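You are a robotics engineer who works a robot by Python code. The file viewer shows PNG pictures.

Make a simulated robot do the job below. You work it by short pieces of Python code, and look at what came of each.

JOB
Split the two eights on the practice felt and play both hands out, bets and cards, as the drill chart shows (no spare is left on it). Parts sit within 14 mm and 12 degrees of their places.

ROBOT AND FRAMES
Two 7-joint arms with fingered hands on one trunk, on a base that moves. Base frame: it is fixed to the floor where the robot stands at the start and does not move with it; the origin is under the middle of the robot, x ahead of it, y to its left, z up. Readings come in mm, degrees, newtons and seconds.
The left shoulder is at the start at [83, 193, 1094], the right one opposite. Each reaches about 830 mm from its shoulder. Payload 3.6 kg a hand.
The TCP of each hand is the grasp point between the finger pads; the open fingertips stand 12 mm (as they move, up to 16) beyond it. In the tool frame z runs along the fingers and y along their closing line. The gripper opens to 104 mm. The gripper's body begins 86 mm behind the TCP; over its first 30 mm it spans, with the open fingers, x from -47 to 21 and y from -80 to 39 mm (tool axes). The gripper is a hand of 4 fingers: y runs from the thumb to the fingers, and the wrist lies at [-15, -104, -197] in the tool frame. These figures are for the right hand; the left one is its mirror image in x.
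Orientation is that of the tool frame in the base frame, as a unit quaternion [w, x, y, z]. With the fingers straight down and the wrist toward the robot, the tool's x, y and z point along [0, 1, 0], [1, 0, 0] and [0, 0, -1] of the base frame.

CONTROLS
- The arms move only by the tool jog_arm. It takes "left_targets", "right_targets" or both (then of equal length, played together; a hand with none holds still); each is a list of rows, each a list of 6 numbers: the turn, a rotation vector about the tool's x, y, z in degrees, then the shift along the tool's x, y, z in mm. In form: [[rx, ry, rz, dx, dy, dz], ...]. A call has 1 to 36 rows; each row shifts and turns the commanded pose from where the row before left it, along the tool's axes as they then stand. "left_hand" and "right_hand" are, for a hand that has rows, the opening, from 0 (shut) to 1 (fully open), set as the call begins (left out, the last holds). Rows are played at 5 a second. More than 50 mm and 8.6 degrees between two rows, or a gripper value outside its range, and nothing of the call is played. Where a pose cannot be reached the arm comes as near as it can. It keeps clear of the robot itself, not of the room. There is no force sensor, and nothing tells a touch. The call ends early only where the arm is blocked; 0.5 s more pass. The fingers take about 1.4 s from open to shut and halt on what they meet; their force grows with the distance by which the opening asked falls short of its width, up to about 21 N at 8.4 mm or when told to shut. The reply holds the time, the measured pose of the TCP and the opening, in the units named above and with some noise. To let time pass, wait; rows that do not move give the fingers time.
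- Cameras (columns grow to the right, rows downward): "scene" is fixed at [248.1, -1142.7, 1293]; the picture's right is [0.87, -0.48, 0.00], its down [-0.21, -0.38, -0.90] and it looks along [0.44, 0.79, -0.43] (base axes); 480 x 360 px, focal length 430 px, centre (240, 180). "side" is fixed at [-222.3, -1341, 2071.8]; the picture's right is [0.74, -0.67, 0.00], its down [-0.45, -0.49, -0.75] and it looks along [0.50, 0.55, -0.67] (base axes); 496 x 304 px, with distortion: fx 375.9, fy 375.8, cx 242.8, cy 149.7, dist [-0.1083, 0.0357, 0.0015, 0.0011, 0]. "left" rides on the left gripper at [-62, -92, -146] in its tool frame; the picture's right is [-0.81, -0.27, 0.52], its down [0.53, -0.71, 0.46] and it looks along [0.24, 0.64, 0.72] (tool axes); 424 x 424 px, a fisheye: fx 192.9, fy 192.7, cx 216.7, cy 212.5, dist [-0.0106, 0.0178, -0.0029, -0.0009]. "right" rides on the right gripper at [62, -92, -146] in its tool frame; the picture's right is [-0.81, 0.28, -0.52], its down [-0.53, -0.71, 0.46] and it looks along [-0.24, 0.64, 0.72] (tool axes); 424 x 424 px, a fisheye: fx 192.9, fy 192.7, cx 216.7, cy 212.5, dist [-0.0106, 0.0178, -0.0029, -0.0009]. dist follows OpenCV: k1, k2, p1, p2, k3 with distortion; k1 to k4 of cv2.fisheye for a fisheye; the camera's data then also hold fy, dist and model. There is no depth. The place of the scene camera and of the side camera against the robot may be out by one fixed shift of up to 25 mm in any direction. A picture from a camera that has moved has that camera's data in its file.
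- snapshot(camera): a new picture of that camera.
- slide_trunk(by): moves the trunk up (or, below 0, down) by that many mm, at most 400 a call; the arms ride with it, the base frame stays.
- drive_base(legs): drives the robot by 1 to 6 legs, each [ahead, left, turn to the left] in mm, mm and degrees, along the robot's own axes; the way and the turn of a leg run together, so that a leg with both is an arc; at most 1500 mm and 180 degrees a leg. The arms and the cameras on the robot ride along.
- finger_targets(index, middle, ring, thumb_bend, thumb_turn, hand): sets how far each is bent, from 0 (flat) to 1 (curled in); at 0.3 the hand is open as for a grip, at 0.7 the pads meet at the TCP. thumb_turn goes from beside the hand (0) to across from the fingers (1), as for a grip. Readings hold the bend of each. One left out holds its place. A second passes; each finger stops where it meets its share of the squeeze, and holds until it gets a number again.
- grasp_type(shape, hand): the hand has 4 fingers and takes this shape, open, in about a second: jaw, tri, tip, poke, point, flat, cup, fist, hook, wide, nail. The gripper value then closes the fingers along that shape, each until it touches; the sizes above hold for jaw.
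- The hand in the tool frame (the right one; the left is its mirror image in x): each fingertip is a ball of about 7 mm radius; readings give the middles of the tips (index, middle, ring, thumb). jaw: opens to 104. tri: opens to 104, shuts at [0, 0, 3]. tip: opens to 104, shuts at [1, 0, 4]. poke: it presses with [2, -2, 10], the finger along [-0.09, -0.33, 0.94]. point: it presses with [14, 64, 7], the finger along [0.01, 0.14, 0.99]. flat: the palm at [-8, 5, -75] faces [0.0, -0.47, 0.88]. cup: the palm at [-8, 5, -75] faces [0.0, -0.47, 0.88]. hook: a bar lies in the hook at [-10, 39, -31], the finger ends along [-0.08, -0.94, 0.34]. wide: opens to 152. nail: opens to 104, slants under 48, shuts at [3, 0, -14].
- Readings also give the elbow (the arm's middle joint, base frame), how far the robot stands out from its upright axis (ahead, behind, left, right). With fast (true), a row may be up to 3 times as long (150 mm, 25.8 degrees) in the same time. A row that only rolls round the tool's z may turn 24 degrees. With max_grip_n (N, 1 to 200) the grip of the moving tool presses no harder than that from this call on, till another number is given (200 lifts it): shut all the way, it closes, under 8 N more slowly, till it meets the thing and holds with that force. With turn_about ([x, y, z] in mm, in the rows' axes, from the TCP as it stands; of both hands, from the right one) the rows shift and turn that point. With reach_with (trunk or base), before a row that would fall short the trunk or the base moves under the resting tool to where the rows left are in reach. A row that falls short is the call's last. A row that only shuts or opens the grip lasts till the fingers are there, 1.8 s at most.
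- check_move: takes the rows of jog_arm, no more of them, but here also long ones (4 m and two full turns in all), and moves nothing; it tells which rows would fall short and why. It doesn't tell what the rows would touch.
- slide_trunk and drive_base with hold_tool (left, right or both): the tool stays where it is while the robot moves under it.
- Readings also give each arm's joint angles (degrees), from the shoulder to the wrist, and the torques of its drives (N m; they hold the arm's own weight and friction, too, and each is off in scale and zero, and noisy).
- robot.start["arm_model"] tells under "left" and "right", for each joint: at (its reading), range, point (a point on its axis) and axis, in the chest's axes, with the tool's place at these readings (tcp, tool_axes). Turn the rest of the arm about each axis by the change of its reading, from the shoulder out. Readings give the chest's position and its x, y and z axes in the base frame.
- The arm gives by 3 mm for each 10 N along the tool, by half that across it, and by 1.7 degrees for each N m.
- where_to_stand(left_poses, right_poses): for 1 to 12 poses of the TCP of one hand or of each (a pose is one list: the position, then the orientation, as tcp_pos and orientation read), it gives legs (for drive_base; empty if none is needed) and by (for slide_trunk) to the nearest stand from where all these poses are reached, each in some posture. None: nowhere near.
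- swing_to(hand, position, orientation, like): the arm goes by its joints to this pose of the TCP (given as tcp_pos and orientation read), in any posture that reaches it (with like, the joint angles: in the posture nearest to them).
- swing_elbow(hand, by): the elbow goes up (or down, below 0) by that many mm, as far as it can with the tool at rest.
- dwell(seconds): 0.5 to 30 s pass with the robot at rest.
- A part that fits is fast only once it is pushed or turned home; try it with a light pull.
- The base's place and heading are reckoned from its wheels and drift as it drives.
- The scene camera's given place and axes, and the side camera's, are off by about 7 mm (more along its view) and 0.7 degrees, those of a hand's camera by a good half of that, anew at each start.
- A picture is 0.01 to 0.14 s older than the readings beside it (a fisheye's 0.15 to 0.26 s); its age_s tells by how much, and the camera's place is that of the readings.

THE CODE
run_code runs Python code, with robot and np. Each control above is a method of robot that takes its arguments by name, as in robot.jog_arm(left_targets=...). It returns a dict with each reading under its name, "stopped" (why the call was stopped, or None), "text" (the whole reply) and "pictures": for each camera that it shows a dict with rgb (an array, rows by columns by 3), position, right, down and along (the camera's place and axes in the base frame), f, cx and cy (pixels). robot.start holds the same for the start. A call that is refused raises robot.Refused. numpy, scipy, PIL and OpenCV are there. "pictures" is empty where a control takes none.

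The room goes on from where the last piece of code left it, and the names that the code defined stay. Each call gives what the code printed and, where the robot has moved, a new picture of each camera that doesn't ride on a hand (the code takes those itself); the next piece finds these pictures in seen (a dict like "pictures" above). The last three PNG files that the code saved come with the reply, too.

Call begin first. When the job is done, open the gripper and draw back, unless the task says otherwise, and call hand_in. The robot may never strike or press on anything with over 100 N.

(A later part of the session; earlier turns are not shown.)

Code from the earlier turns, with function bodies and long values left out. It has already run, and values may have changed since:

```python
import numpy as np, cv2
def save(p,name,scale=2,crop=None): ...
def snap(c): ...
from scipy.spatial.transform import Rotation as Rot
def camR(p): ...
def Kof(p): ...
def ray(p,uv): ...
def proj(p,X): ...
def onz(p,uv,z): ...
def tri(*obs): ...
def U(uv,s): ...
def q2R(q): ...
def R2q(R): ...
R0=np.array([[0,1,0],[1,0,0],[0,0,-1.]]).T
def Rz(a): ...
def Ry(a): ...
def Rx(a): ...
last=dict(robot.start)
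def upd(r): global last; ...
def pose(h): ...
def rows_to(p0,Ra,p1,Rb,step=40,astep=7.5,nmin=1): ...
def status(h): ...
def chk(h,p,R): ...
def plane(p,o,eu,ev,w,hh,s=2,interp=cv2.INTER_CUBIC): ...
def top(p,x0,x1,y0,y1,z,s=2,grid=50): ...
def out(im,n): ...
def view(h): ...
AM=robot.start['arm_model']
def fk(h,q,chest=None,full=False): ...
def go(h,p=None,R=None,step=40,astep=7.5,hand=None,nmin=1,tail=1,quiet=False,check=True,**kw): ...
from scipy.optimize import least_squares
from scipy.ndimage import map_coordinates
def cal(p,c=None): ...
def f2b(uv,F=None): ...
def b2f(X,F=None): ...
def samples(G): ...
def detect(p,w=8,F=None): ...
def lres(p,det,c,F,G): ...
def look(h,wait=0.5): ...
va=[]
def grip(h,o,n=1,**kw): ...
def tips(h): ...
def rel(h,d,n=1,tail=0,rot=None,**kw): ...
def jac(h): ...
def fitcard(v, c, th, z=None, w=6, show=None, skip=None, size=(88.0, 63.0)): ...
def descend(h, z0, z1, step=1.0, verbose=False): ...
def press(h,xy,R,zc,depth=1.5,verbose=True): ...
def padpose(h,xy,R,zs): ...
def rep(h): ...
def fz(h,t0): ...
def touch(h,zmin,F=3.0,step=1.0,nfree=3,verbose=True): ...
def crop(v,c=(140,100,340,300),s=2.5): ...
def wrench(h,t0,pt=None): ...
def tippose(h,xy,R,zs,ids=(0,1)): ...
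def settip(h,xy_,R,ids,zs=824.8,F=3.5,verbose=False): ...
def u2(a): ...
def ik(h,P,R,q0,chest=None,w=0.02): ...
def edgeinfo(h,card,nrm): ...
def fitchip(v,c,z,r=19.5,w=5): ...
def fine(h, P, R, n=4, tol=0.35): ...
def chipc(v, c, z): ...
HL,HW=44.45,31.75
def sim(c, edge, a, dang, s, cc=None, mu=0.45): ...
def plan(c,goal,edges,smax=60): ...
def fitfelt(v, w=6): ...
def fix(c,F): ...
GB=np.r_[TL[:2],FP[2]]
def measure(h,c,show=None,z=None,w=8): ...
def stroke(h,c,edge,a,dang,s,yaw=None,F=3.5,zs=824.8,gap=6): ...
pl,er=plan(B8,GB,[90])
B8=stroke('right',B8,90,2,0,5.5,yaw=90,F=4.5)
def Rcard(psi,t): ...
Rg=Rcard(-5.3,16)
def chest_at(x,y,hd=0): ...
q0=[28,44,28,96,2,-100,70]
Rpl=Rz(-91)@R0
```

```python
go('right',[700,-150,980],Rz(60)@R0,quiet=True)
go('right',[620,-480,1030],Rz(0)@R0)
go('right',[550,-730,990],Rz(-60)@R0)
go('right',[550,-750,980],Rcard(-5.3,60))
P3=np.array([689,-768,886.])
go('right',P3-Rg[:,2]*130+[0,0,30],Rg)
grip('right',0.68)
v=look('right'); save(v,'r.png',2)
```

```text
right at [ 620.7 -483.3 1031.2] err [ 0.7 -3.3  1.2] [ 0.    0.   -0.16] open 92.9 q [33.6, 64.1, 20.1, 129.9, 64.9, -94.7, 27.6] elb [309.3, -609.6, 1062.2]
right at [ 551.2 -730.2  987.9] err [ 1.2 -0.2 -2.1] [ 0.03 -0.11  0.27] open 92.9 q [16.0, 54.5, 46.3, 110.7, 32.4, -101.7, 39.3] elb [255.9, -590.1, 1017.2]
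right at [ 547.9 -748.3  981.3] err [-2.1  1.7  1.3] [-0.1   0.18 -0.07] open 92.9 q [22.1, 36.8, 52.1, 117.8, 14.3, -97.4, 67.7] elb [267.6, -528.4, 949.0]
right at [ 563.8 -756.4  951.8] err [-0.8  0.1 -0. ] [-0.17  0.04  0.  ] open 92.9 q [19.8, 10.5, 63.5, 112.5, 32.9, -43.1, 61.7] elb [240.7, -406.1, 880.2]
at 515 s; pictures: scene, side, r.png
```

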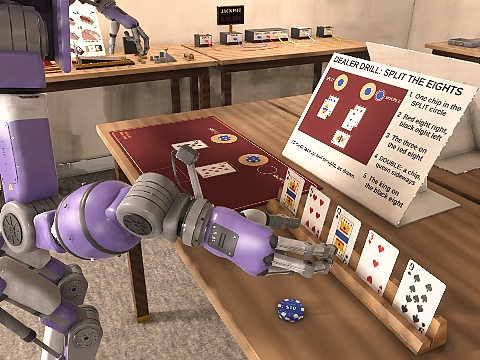

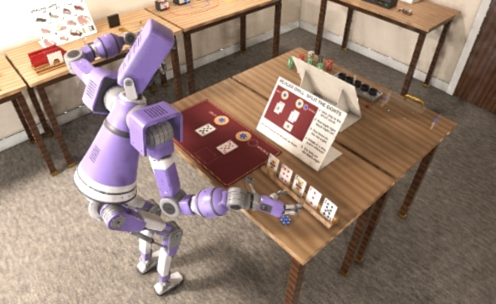

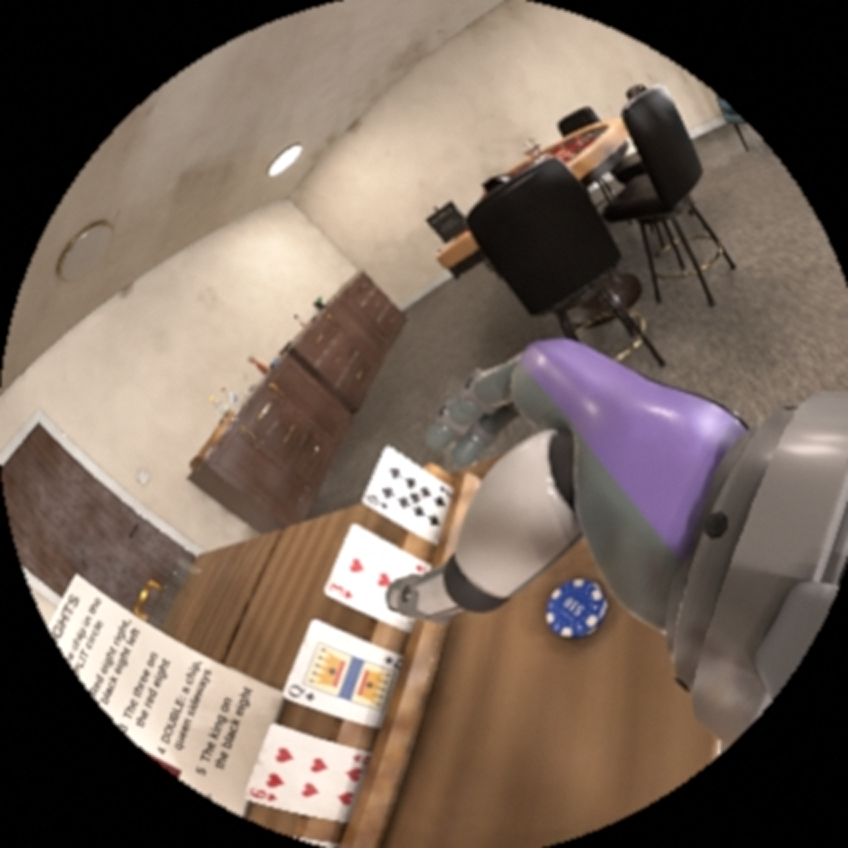

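```python
upd(robot.swing_elbow(hand='right',by=70)); status('right')
vr=[look('right')]
for P in (P3-Rg[:,2]*70+[0,-50,15],P3-Rg[:,2]*45+[0,-60,-10],P3-Rg[:,2]*60+[0,-10,-10]):
    go('right',P,Rg); vr.append(look('right'))
def cardR(x): return Rcard(x[3],x[4])@Rz(x[5])   # columns: card up, card right, away from the face
def edges3(v,x,w):
    Rm=cardR(x); up,rt=Rm[:,0],Rm[:,1]; im=v['rgb'].astype(float); o=[]
    L_=[(up,up*HL+rt*t) for t in np.arange(-26,27,4)]+[(sg*rt,sg*rt*HW+up*t) for sg in(-1,1) for t in np.arange(-26,40,4)]
    for k,(n,p) in enumerate(L_):
        m0,m1=proj(v,[x[:3]+p,x[:3]+p+n]); sc=np.linalg.norm(m1-m0); tt=np.cross(n,Rm[:,2]); mt=proj(v,x[:3]+p+tt)[0]-m0; mt/=np.linalg.norm(mt); mn=np.array([-mt[1],mt[0]]); mn*=np.sign(mn@(m1-m0))
        if 'model' in v and np.hypot(*(m0-212))>200: continue
        s=np.arange(-w-3,w+3.01,.25); m=m0+s[:,None]*mn
        col=np.stack([map_coordinates(im[...,ch],[m[:,1],m[:,0]],order=3) for ch in range(3)],-1)
        g=col[:,2]; d=g[:-8]-g[8:]; j=np.argmax(d)+4
        if j<11 or j>len(s)-12: continue
        ci,co=col[j-10],col[j+10]
        if not(ci.min()>165 and co[2]<115 and d.max()>40): continue
        lv=(g[j-10]+g[j+10])/2; jj=j-10+np.argmax(g[j-10:j+11]<lv); f=(g[jj-1]-lv)/(g[jj-1]-g[jj]+1e-9)
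        o.append((Rm.T@p,m[jj-1]+(m[jj]-m[jj-1])*f,mn))
    return o
def fit3(vs,x,ws=(6,3,2),verbose=True):
    x=np.array(x,float); bias=0.3
    for w in ws:
        D=[edges3(v,x,w) for v in vs]
        def rs(y):
            Rm=cardR(y); r=[]
            for i,(v,d) in enumerate(zip(vs,D)):
                if not d: continue
                P=np.array([e[0] for e in d])@Rm.T+y[:3]+y[7+3*i:10+3*i]
                r.append(((proj(v,P)-np.array([e[1] for e in d]))*np.array([e[2] for e in d])).sum(1)+y[6])
            return np.concatenate(r+[y[7:]*1.0,[(y[6]-.3)*5]])
        so=least_squares(rs,np.r_[x,bias,np.zeros(3*len(vs))],loss='soft_l1',f_scale=.4); x=so.x[:6]; bias=so.x[6]
    if verbose: print('fit',x.round(1),'bias',round(bias,2),[len(d) for d in D],np.median(abs(so.fun)).round(2),so.x[7:].round(1))
    return x
X3=fit3(vr+va[1:],[685,-768,873,-5.3,16,0])
XQ=fit3(vr+va,[694,-683,872,-5.3,16,0])
def overlay(v,x,s=3):
    im=cv2.resize(v['rgb'],None,fx=s,fy=s,interpolation=cv2.INTER_CUBIC); Rm=cardR(x)
    C_=[(HL,-HW),(HL,HW),(-HL,HW),(-HL,-HW),(HL,-HW)]
    P=np.vstack([np.linspace(C_[i],C_[i+1],12) for i in range(4)]); m=(proj(v,x[:3]+P@Rm[:,:2].T)+.5)*s-.5
    for u in m: cv2.circle(im,(int(round(u[0])),int(round(u[1]))),1,(0,255,0),-1)
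    c=m.mean(0).astype(int); im=np.pad(im,((250,250),(250,250),(0,0))); return im[c[1]:c[1]+500,c[0]:c[0]+500]
out(np.vstack([np.hstack([overlay(v,X3) for v in (vr+va[1:])[i:i+3]]) for i in(0,3)]),'m.png')
```

```text
right t 516.3 tcp [ 563.9 -756.2  951.5] z [ 0.956 -0.091 -0.279] y [-0.094 -0.996  0.002] open 69.2 q [-6.3, 27.3, 49.4, 112.7, 10.7, -30.3, 112.4] elb [136.0, -484.8, 948.3]
right at [ 623.6 -810.8  917.3] err [ 1.6  1.  -3. ] [-0.06  0.03  0.23] open 69.2 q [7.2, 35.6, 41.2, 90.7, 10.4, -22.2, 110.1] elb [204.2, -518.9, 946.0]
right at [ 646.  -825.5  889.5] err [ 0.1 -1.5  1.1] [ 0.3  -0.24 -0.06] open 69.2 q [14.5, 36.3, 37.0, 80.2, 8.9, -17.0, 108.7] elb [239.2, -524.4, 941.8]
right at [ 631.3 -773.4  893.5] err [-0.3 -0.7  1. ] [-0.18  0.29 -0.16] open 69.2 q [10.7, 27.3, 39.9, 94.9, 3.2, -23.6, 108.6] elb [215.8, -484.0, 919.3]
fit [ 6.878e+02 -7.694e+02  8.719e+02 -4.500e+00  1.140e+01 -2.000e-01] bias 0.3 [48, 37, 41, 44, 48, 43] 0.07 [ 0.1  0.   0.2 -0.3 -0.   0.1 -0.1 -0.5 -0.7 -0.2 -1.3 -0.   0.1  0.5
 -0.1  0.9  0.7  0.2]
fit [ 6.948e+02 -6.846e+02  8.712e+02 -4.000e+00  1.150e+01  1.000e-01] bias 0.41 [46, 38, 21, 43, 48, 48, 40] 0.07 [ 0.  -0.1 -0.1 -0.6  0.3  0.1 -0.2 -0.2 -0.6 -0.1 -1.4 -0.2  0.5  0.
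  2.9 -0.1  0.2 -0.2  0.5  0.4  0.4]
at 521 s; pictures: scene, side, m.png
```

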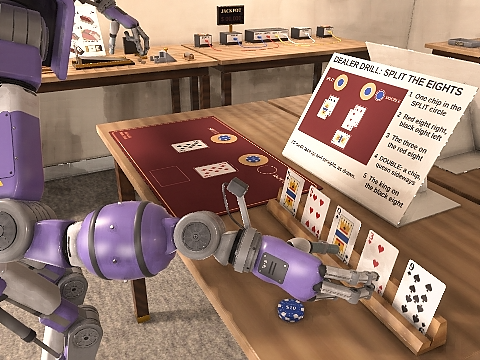

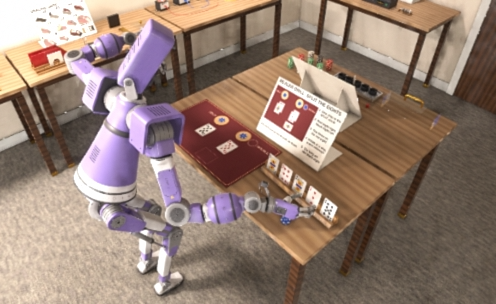

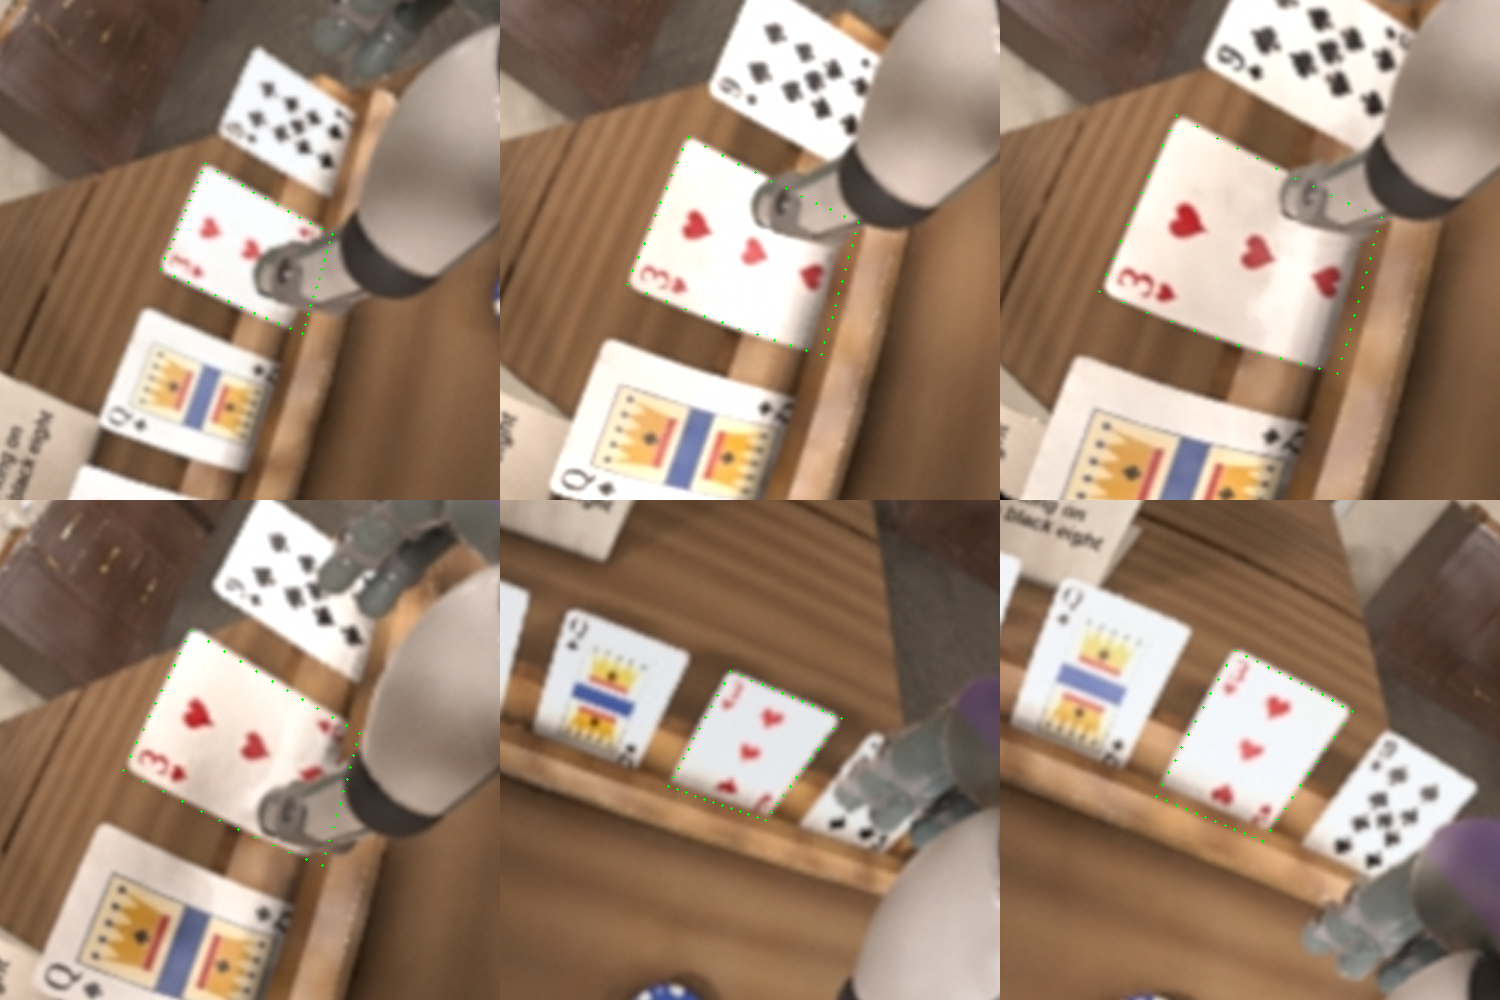

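```python
def fine(h,P,R,ax=(0,0,1.),n=4):
    P=np.array(P,float); ax=np.array(ax,float)*1.5
    go(h,P,R,step=10,quiet=True)
    E=[];A=[];cum=np.zeros(3)
    for sg in [1,1,-1,-1,1,-1][:n]:
        rel(h,ax*sg); cum+=ax*sg; E.append(pose(h)[0]-cum-P); A.append(Rot.from_matrix(pose(h)[1]@R.T).as_rotvec(degrees=True))
    e=np.mean(E,0); a=np.mean(A,0); rel(h,-cum-e,rot=-a)
    print('fine err was',e.round(1),a.round(2),'now',last[h+'_tcp_pos'])
def incard(h,x): return ((tips(h)-x[:3])@cardR(x)).round(1)[[0,1,3]].tolist()
Rg=cardR(np.r_[X3[:5],0])
grip('right',0.645); print(last['right_opening'],last['right_fingertips'])
Pg=X3[:3]+Rg[:,0]*10+Rg[:,1]*0.6-Rg[:,2]*0.5
fine('right',Pg-Rg[:,2]*18,Rg,ax=-Rg[:,2],n=6); print(incard('right',X3))
ims=[crop(look('right'),(130,170,300,340),4)]; sc=[crop(snap('scene'),(310,200,450,340),5)]
rel('right',Rg[:,2]*12,n=6); print(incard('right',X3))
ims.append(crop(look('right'),(130,170,300,340),4)); sc.append(crop(snap('scene'),(310,200,450,340),5))
out(np.hstack(ims),'a.png'); out(np.hstack(sc),'b.png')
```

```text
65.1 [[9.0, 40.4, 3.7], [-8.8, 41.2, 4.0], [-25.0, -7.1, -56.4], [0.1, -40.1, 2.6]]
fine err was [-1.5  0.6  1. ] [ 0.08 -0.04 -0.32] now [670.7, -770.3, 885.3]
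[[18.7, 42.7, -15.4], [0.8, 43.4, -15.1], [10.0, -39.5, -15.8]]
[[20.7, 40.7, -3.2], [2.9, 41.4, -2.9], [12.0, -41.4, -3.6]]
at 529 s; pictures: scene, side, a.png, b.png
```

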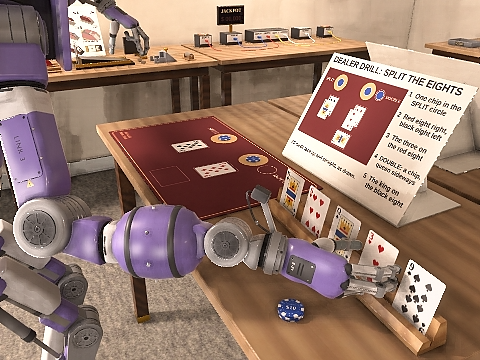

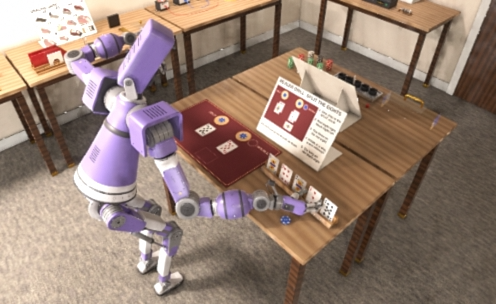

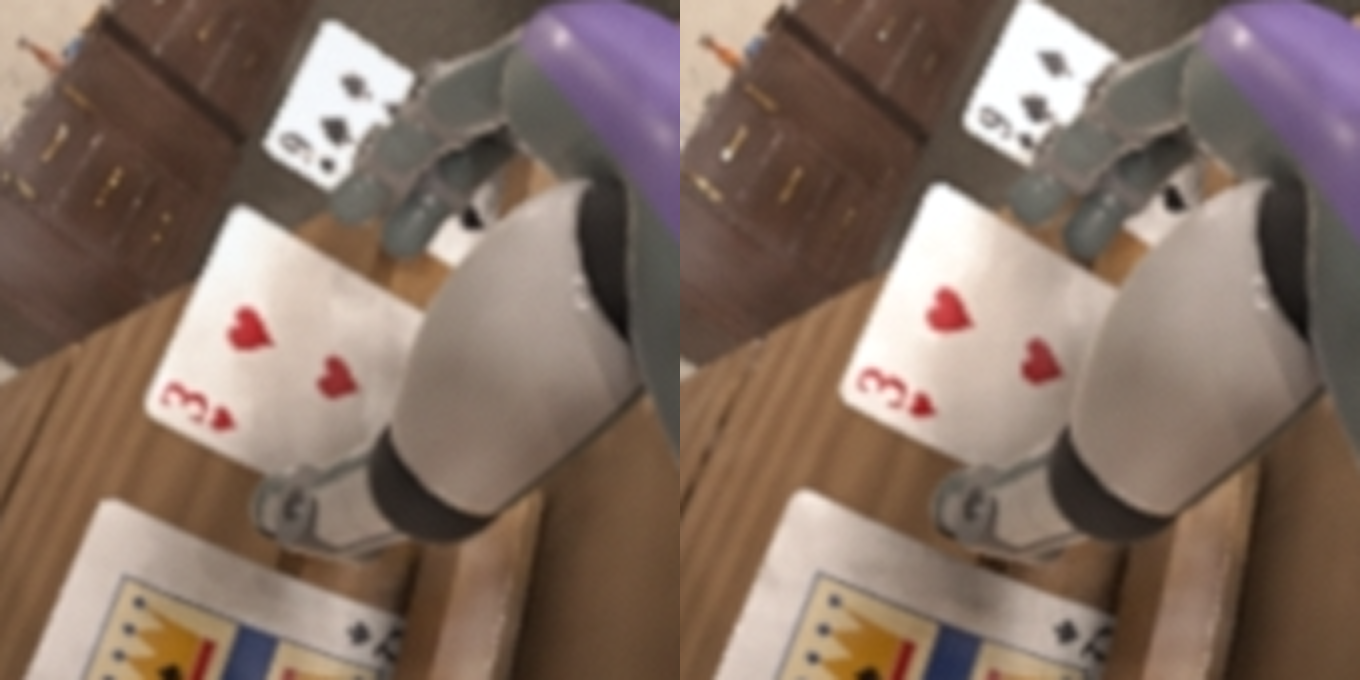

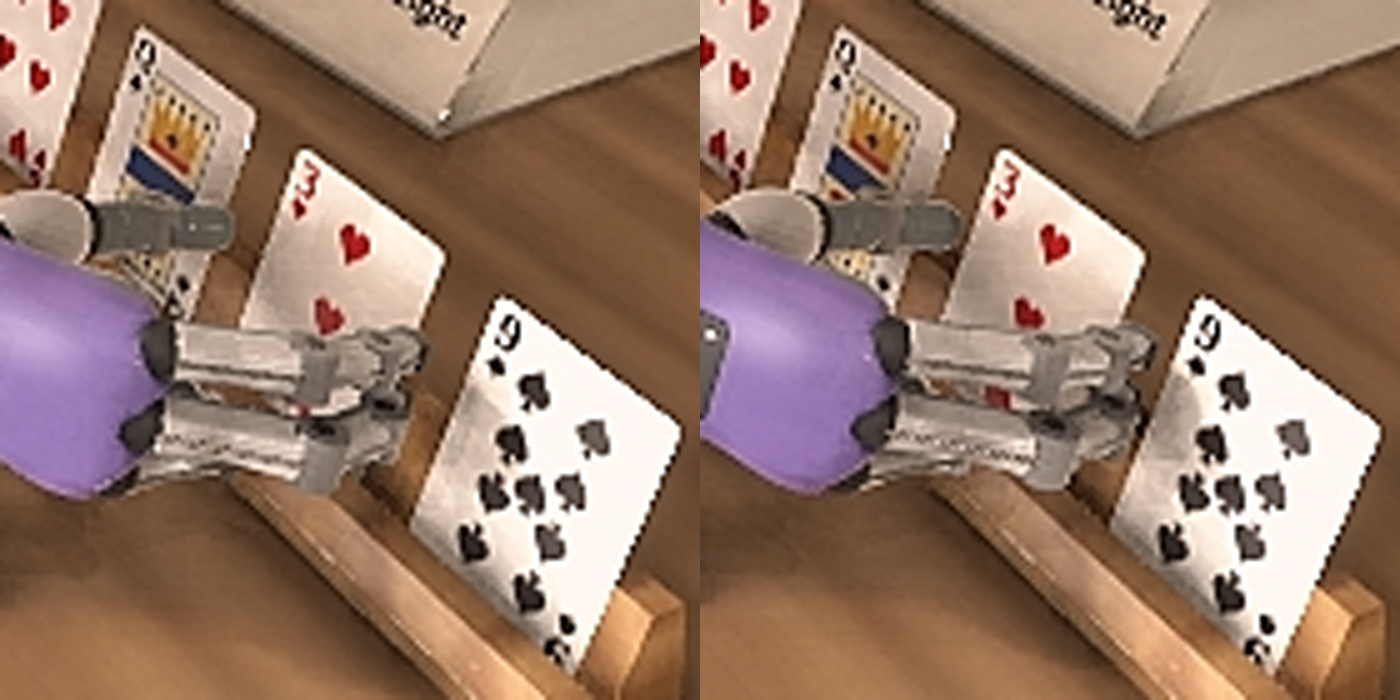

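```python
def intool(h,x):
    p,Rm=pose(h); return ((x[:3]-p)@Rm).round(1),Rot.from_matrix(Rm.T@cardR(x)).as_rotvec(degrees=True).round(1)
rel('right',Rg[:,2]*6.3,n=4); print(incard('right',X3))
v=look('right'); x=fit3([v],X3,ws=(3,2)); print(intool('right',x))
ims=[crop(v,(130,170,300,340),4)]; sc=[crop(snap('scene'),(310,200,450,340),5)]
grip('right',0.565,max_grip_n=2); upd(robot.dwell(seconds=0.5)); print(last['right_opening'],last['right_fingertips'],incard('right',X3))
v=look('right'); x=fit3([v],X3,ws=(3,2)); print(intool('right',x))
ims.append(crop(v,(130,170,300,340),4)); sc.append(crop(snap('scene'),(310,200,450,340),5))
out(np.hstack(ims),'a.png'); out(np.hstack(sc),'b.png')
```

```text
[[19.6, 41.7, 2.6], [1.8, 42.4, 2.9], [11.0, -40.5, 2.2]]
fit [ 699.7 -778.1  867.4  -11.5    8.3   -3.3] bias 0.3 [24] 0.02 [-0.  0.  0.]
(array([-12.7,   6.6,  14.4]), array([-7.3,  3. , -2.1]))
57.0 [[9.7, 36.1, 3.1], [-8.7, 36.2, 4.2], [-25.1, -7.2, -55.6], [-0.7, -36.9, 3.8]] [[20.4, 37.4, 1.9], [2.0, 37.4, 3.0], [10.3, -35.6, 2.3]]
fit [ 539.4 -677.9  941.1   46.7   42.5   19.8] bias 0.3 [6] 0.0 [ 0. -0. -0.]
(array([  26.2,  -81.5, -164.1]), array([ 40. , -36.1,  -5.1]))
at 533 s; pictures: scene, side, a.png, b.png
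```

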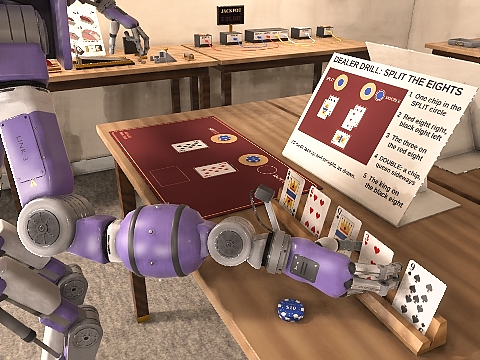

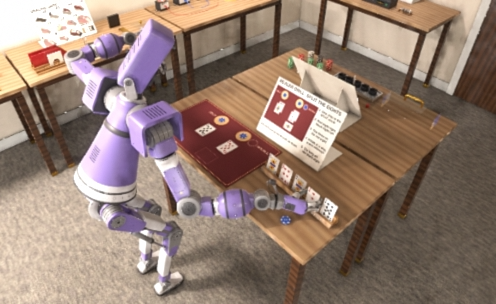

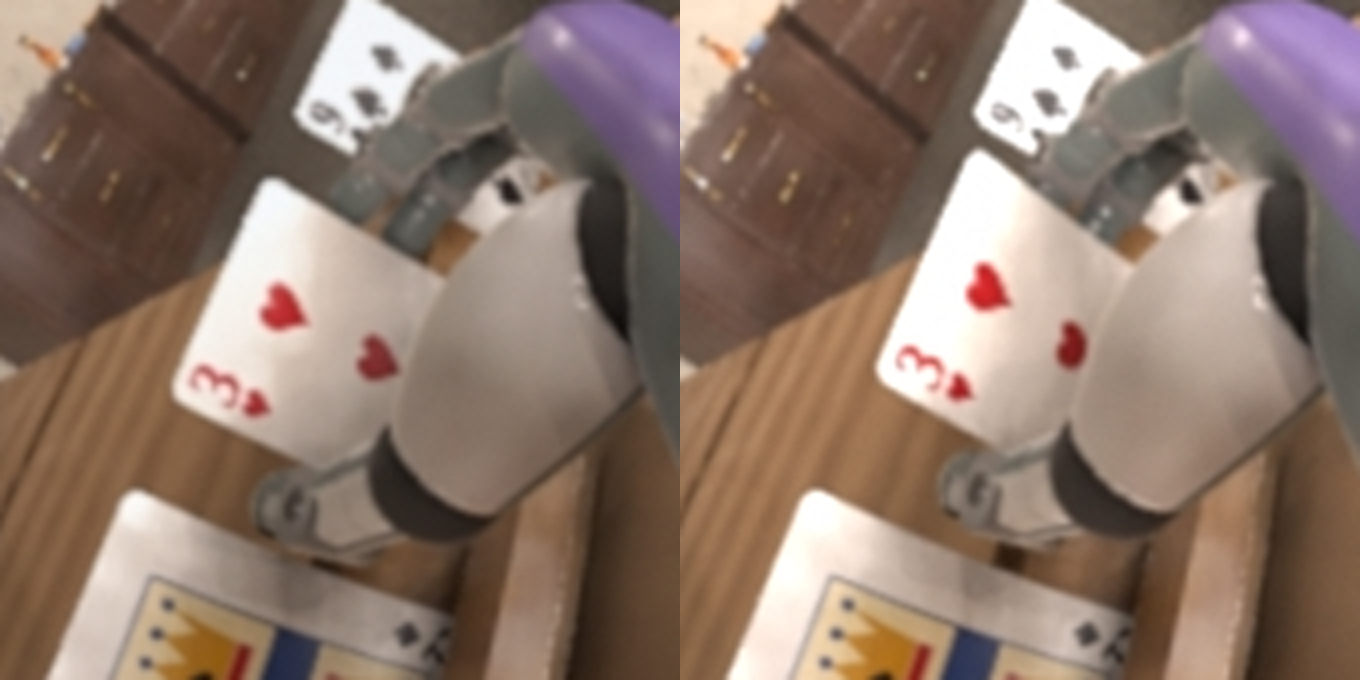

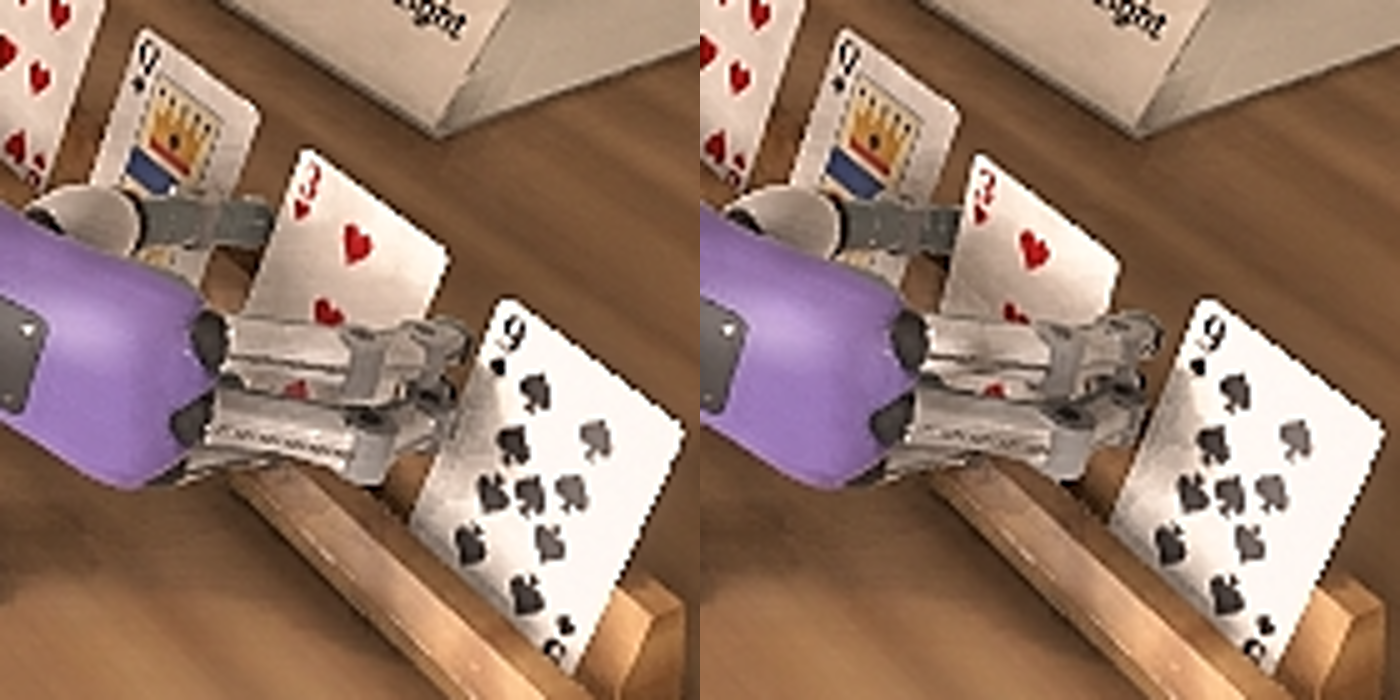

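```python
grip('right',0.645); upd(robot.dwell(seconds=0.5))
rel('right',-Rg[:,2]*2.8,n=2); print(incard('right',X3))
v=look('right')
ims=[crop(v,(130,170,300,340),4)]; sc=[crop(snap('scene'),(310,200,450,340),5)]
grip('right',0.565,max_grip_n=2.5); upd(robot.dwell(seconds=0.5)); print(last['right_opening'],last['right_fingertips'],incard('right',X3))
v=look('right')
ims.append(crop(v,(130,170,300,340),4)); sc.append(crop(snap('scene'),(310,200,450,340),5))
out(np.hstack(ims),'a.png'); out(np.hstack(sc),'b.png')
```

```text
[[18.9, 39.5, 1.8], [-0.4, 41.0, 1.1], [9.5, -42.9, 0.3]]
60.2 [[8.9, 37.7, 4.3], [-9.1, 38.2, 4.5], [-24.6, -7.0, -60.3], [-0.2, -36.9, 2.6]] [[18.2, 37.0, 1.4], [0.2, 37.5, 1.6], [9.4, -37.6, -0.7]]
at 538 s; pictures: scene, side, a.png, b.png
```

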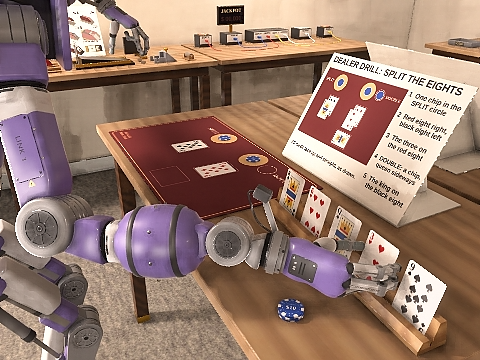

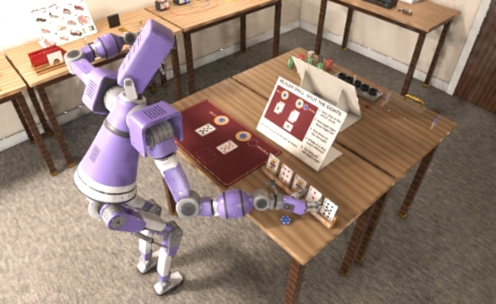

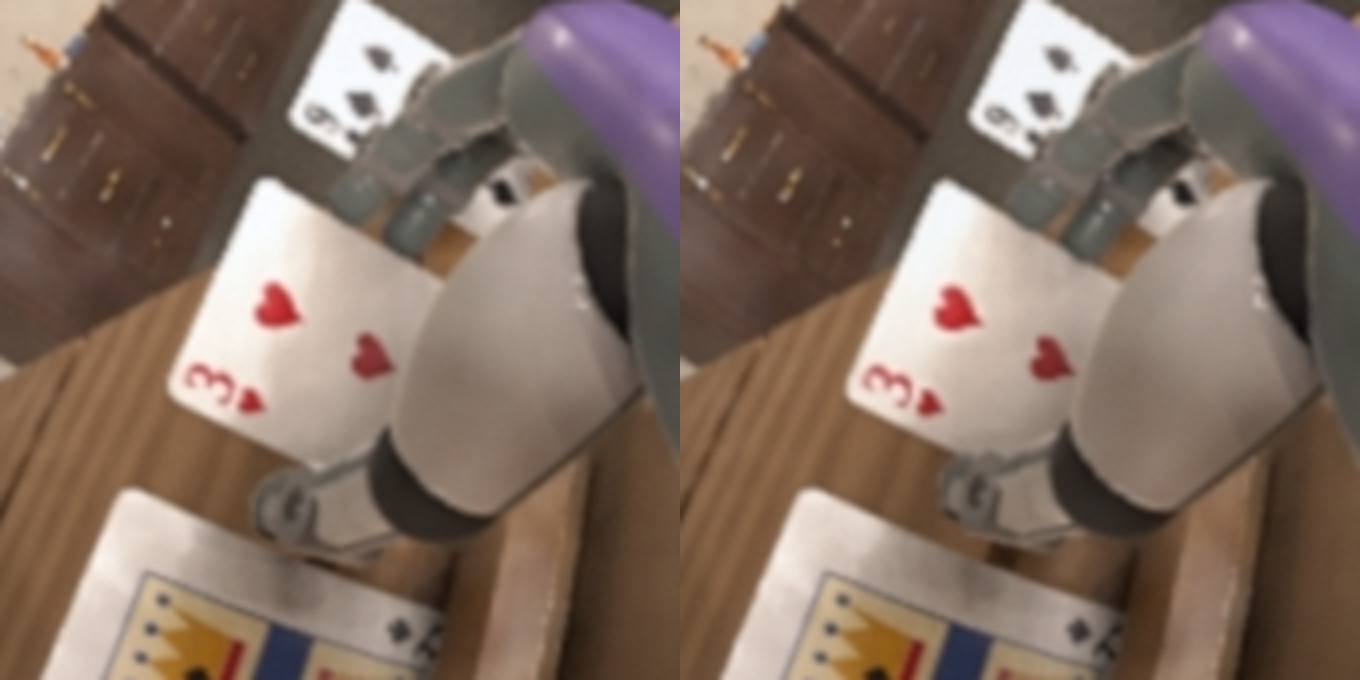

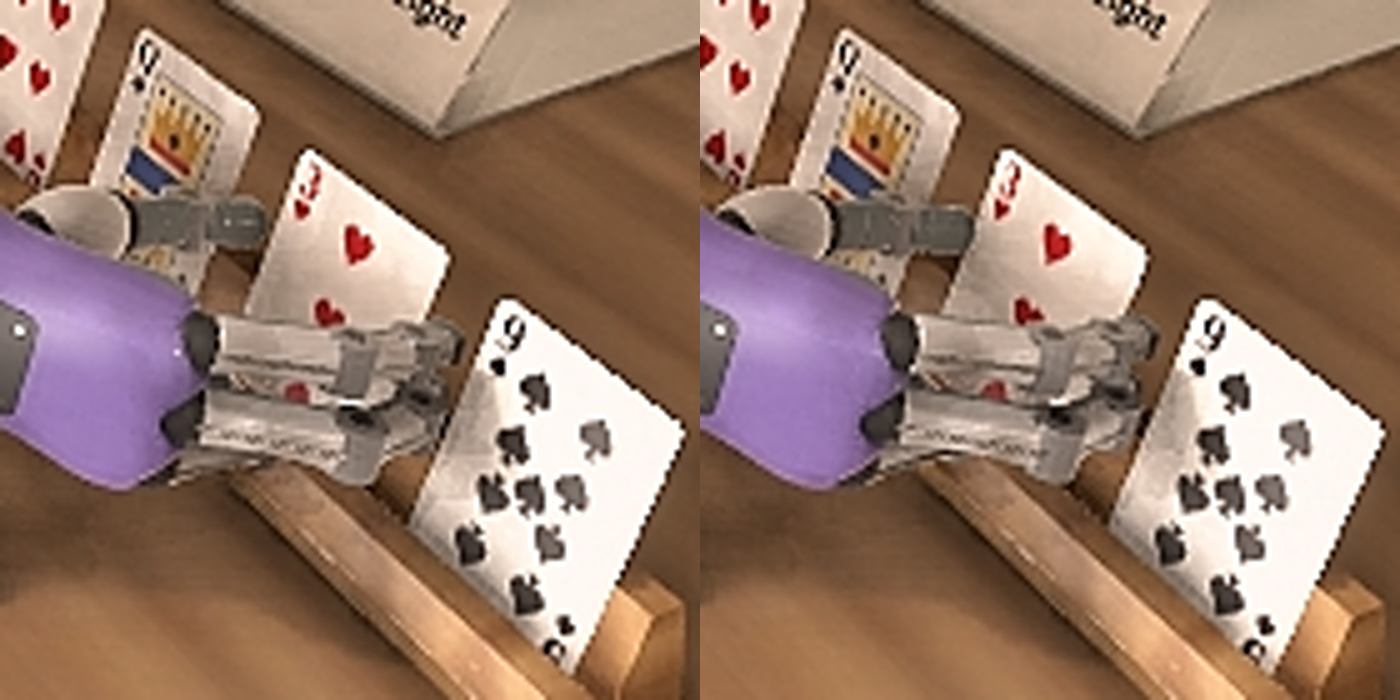

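```python
rel('right',Rg[:,0]*5,n=4); print(last['right_opening'],last['right_fingertips'])
ims=[crop(look('right',0),(130,170,300,340),4)]; sc=[crop(snap('scene'),(310,200,450,340),5)]
upd(robot.dwell(seconds=6)); print(last['right_opening'],last['right_fingertips'])
ims.append(crop(look('right',0),(130,170,300,340),4)); sc.append(crop(snap('scene'),(310,200,450,340),5))
out(np.hstack(ims),'a.png'); out(np.hstack(sc),'b.png')
```

```text
57.2 [[7.8, 36.1, 3.6], [-9.1, 37.8, 3.6], [-24.6, -7.0, -60.3], [-0.2, -34.8, 2.9]]
57.2 [[8.3, 35.8, 4.6], [-9.2, 35.5, 3.5], [-25.3, -7.3, -55.2], [-0.4, -37.2, 3.2]]
at 545 s; pictures: scene, side, a.png, b.png
```

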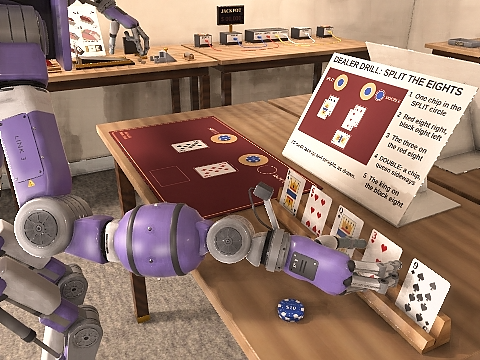

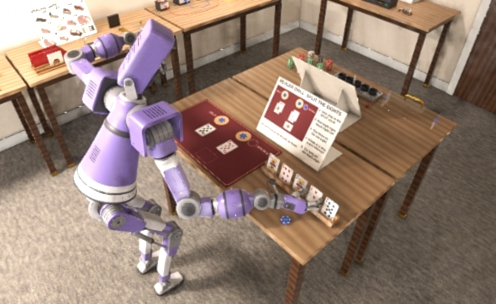

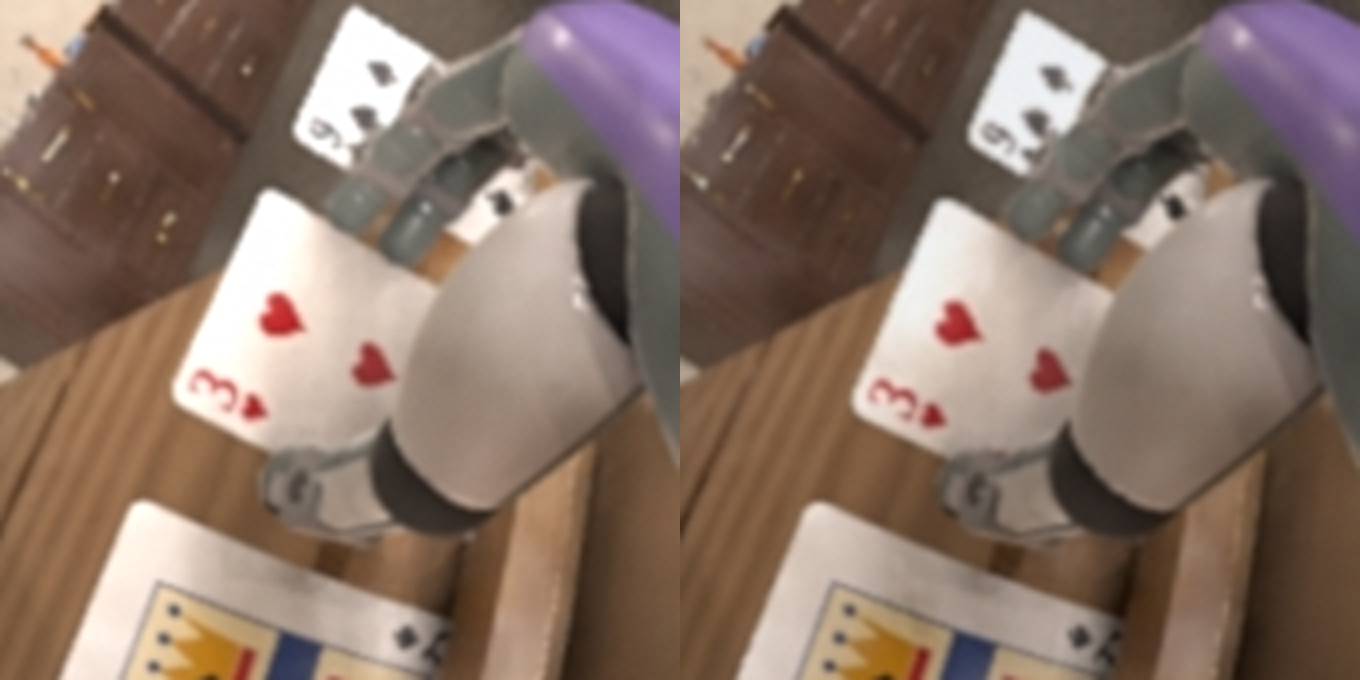

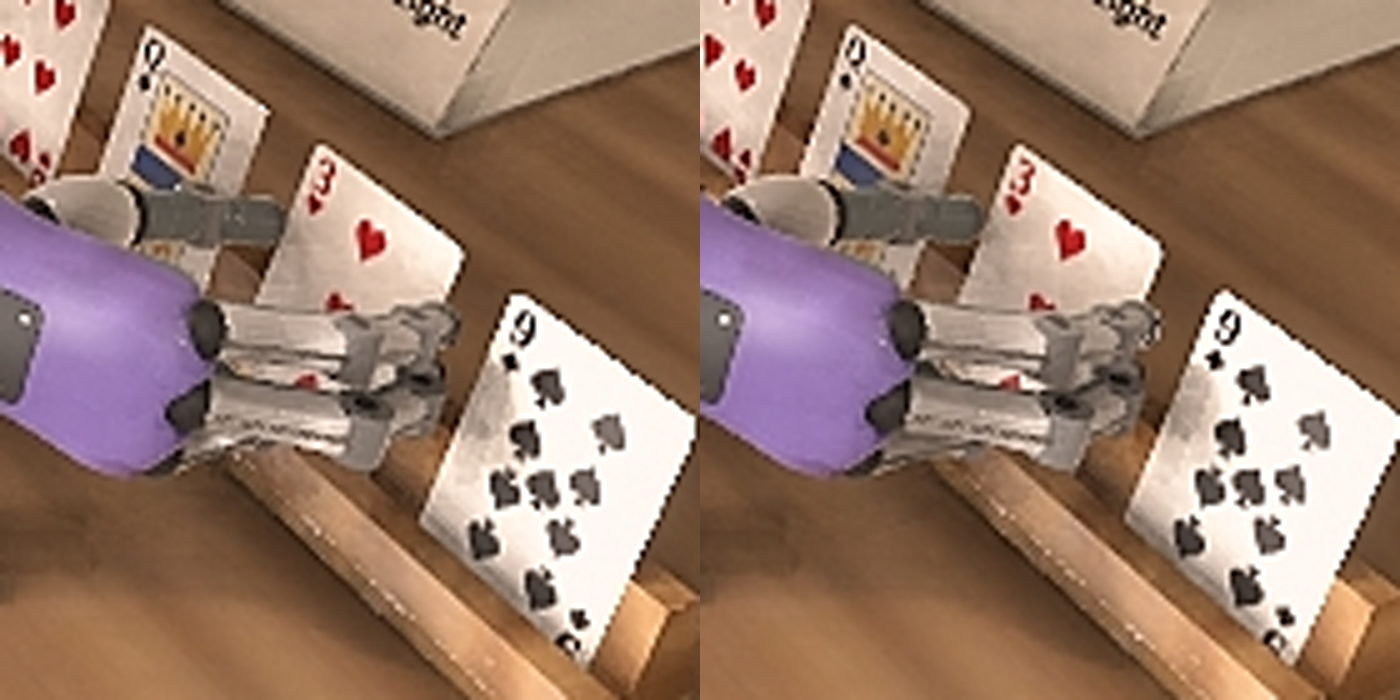

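```python
grip('right',0.645)
rel('right',-Rg[:,2]*50,n=5)
vr=[]
for P in (X3[:3]-Rg[:,2]*60+[0,-55,10],X3[:3]-Rg[:,2]*70+[0,-45,40]):
    go('right',P,Rg); vr.append(look('right'))
go('right',[590,-770,980],Rcard(-4.5,55))
go('right',[600,-780,980],Rz(-35)@Ry(0)@R0); vr.append(look('right'))
def Rpinch(x): return Rz(x[3])@Ry(x[4])@R0
go('right',[680,-790,985],Rpinch(X3)); vr.append(look('right'))
X3n=fit3(vr,X3+[3,0,0,0,0,0]); XQn=fit3(vr,XQ+[2,0,0,0,0,0])
out(np.hstack([overlay(v,X3n) for v in vr[1:]]),'m.png')
```

```text
right at [ 627.6 -821.1  893.5] err [-1.6 -1.3 -0.2] [ 0.06 -0.13  0.24] open 65.1 q [10.7, 34.7, 39.1, 81.2, 9.8, -10.5, 110.7] elb [224.3, -516.4, 941.4]
right at [ 619.3 -809.2  926.2] err [-0.1 -0.2  0.5] [-0.32  0.13 -0.38] open 65.1 q [7.1, 33.4, 42.6, 91.0, 9.6, -17.7, 111.2] elb [200.2, -510.4, 939.7]
right at [ 591.4 -768.4  980. ] err [1.4 1.6 0. ] [ 0.17 -0.32  0.11] open 65.1 q [-15.3, 61.4, 53.4, 109.7, 33.4, -72.8, 104.1] elb [197.4, -606.8, 1074.7]
right at [ 600.4 -782.1  979.5] err [ 0.4 -2.1 -0.5] [-0.2  -0.11  0.03] open 65.1 q [-25.3, 76.2, 61.7, 87.6, 67.6, -63.3, 22.5] elb [235.4, -632.4, 1138.8]
right at [ 679.1 -788.8  983.8] err [-0.9  1.2 -1.2] [ 0.62  0.35 -0.06] open 65.1 q [-44.6, 112.7, 54.0, 32.4, 125.0, -65.5, -37.2] elb [406.9, -602.7, 1211.1]
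fit [ 6.953e+02 -7.708e+02  8.710e+02 -3.700e+00  1.240e+01 -4.000e-01] bias 0.43 [43, 34, 48, 48] 0.08 [-0.2 -0.6 -0.5 -0.1  0.5  0.1  0.7 -0.7  0.5 -0.   1.  -0.1]
fit [ 6.997e+02 -6.850e+02  8.709e+02 -3.300e+00  1.310e+01  3.000e-01] bias 0.49 [24, 40, 48, 48] 0.07 [-0.1 -0.6 -0.4 -0.4  0.6  0.1  0.9 -1.   0.3  0.   0.8 -0. ]
at 557 s; pictures: scene, side, m.png
```

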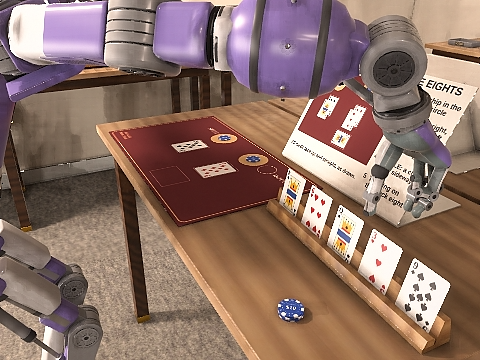

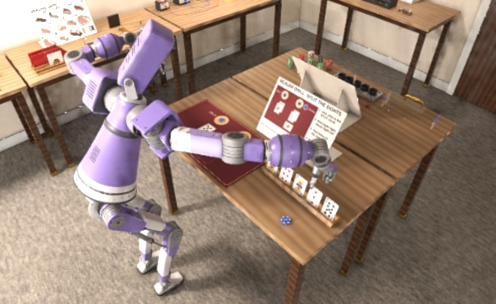

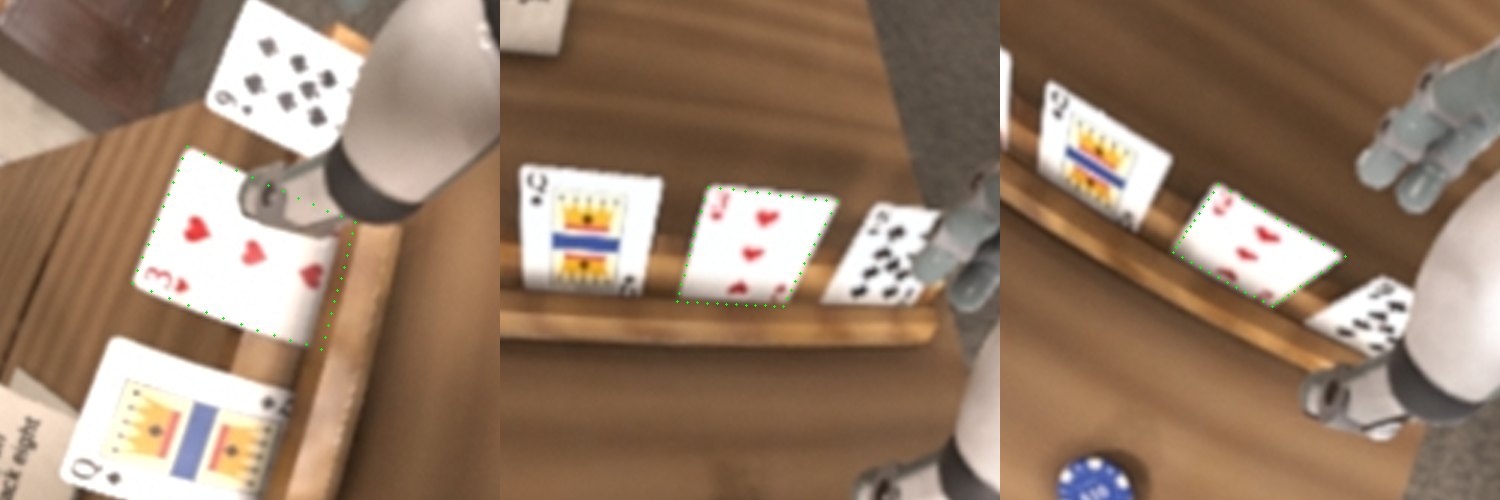

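```python
X3=X3n;XQ=XQn
Rp=Rpinch(X3); Pp=X3[:3]-Rp[:,2]*(HL-10)
print(Pp); chk('right',Pp,Rp)
def multi(h,P,R,ch,n=12):
    rg=np.array(AM[h]['range']); o=[]; g=np.random.default_rng(0)
    for q in [last[h+'_joint angles']]+[g.uniform(rg[:,0],rg[:,1]) for _ in range(n)]:
        s=ik(h,np.array(P,float),R,q,ch,w=0.003)
        if s[1]<1: o.append((round(float(np.minimum(s[0]-rg[:,0],rg[:,1]-s[0]).min()),0),s[0].round().tolist(),s[2].tolist()))
    return sorted(o,reverse=True)[:2]
for b in [(200,-131),(200,0),(250,-131),(200,150)]:
    ch=chest_at(*b)
    print(b,'three',multi('right',[675,-224,860],Rz(-1)@Ry(60)@R0,ch,6))
    print(b,'king',multi('right',[678,-44,860],Rz(-1)@Ry(60)@R0,ch,6))
    print(b,'queenR',multi('right',[553,-248,860],Rz(-91)@Ry(60)@R0,ch,6))
    print(b,'queenL',multi('right',[553,-196,860],Rz(89)@Ry(60)@R0,ch,6))
```

```text
[ 702.72927055 -771.28905334  904.6525853 ]
every row is in reach
right fingertips at the last pose, as now bent (base frame): [[741.0, -764.0, 891.0], [740.0, -782.0, 891.0], [706.0, -796.0, 959.0], [662.0, -768.0, 910.0]]
(200, -131) three []
(200, -131) king []
(200, -131) queenR [(13.0, [43.0, 57.0, -33.0, 131.0, -109.0, 82.0, -37.0], [339.0, -576.0, 1013.0]), (6.0, [-60.0, 114.0, 56.0, 131.0, -99.0, 45.0, -27.0], [415.0, -598.0, 1174.0])]
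(200, -131) queenL []
(200, 0) three [(3.0, [126.0, -13.0, 144.0, 62.0, -141.0, -73.0, -24.0], [575.0, -139.0, 1210.0]), (3.0, [119.0, -20.0, 124.0, 62.0, -122.0, -82.0, -32.0], [569.0, -108.0, 1175.0])]
(200, 0) king []
(200, 0) queenR [(23.0, [116.0, 87.0, -116.0, 121.0, 98.0, -54.0, 117.0], [309.0, -501.0, 1169.0]), (23.0, [15.0, 71.0, -2.0, 121.0, -93.0, 76.0, -62.0], [274.0, -486.0, 1076.0])]
(200, 0) queenL []
(250, -131) three []
(250, -131) king []
(250, -131) queenR [(4.0, [133.0, 67.0, -143.0, 140.0, 70.0, -39.0, 164.0], [457.0, -602.0, 1198.0]), (4.0, [34.0, 64.0, -32.0, 140.0, -112.0, 76.0, -32.0], [360.0, -596.0, 1036.0])]
(250, -131) queenL []
(200, 150) three [(20.0, [105.0, -1.0, 95.0, 44.0, -101.0, -94.0, -42.0], [572.0, -66.0, 1114.0]), (4.0, [121.0, 8.0, 143.0, 44.0, -149.0, -79.0, -31.0], [575.0, -102.0, 1178.0])]
(200, 150) king [(3.0, [126.0, -16.0, 144.0, 61.0, -140.0, -74.0, -22.0], [572.0, 29.0, 1208.0]), (3.0, [123.0, -20.0, 134.0, 61.0, -130.0, -78.0, -26.0], [568.0, 45.0, 1192.0])]
(200, 150) queenR [(28.0, [121.0, 9.0, 119.0, 97.0, -96.0, -83.0, -12.0], [571.0, -116.0, 1191.0]), (16.0, [12.0, 58.0, 22.0, 97.0, -97.0, 99.0, -92.0], [253.0, -311.0, 1024.0])]
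(200, 150) queenL [(20.0, [-46.0, 125.0, 41.0, 124.0, 69.0, -78.0, -17.0], [459.0, -287.0, 1216.0]), (11.0, [126.0, 59.0, -129.0, 124.0, -113.0, 83.0, 161.0], [447.0, -297.0, 1192.0])]
at 557 s; pictures: scene, side
```

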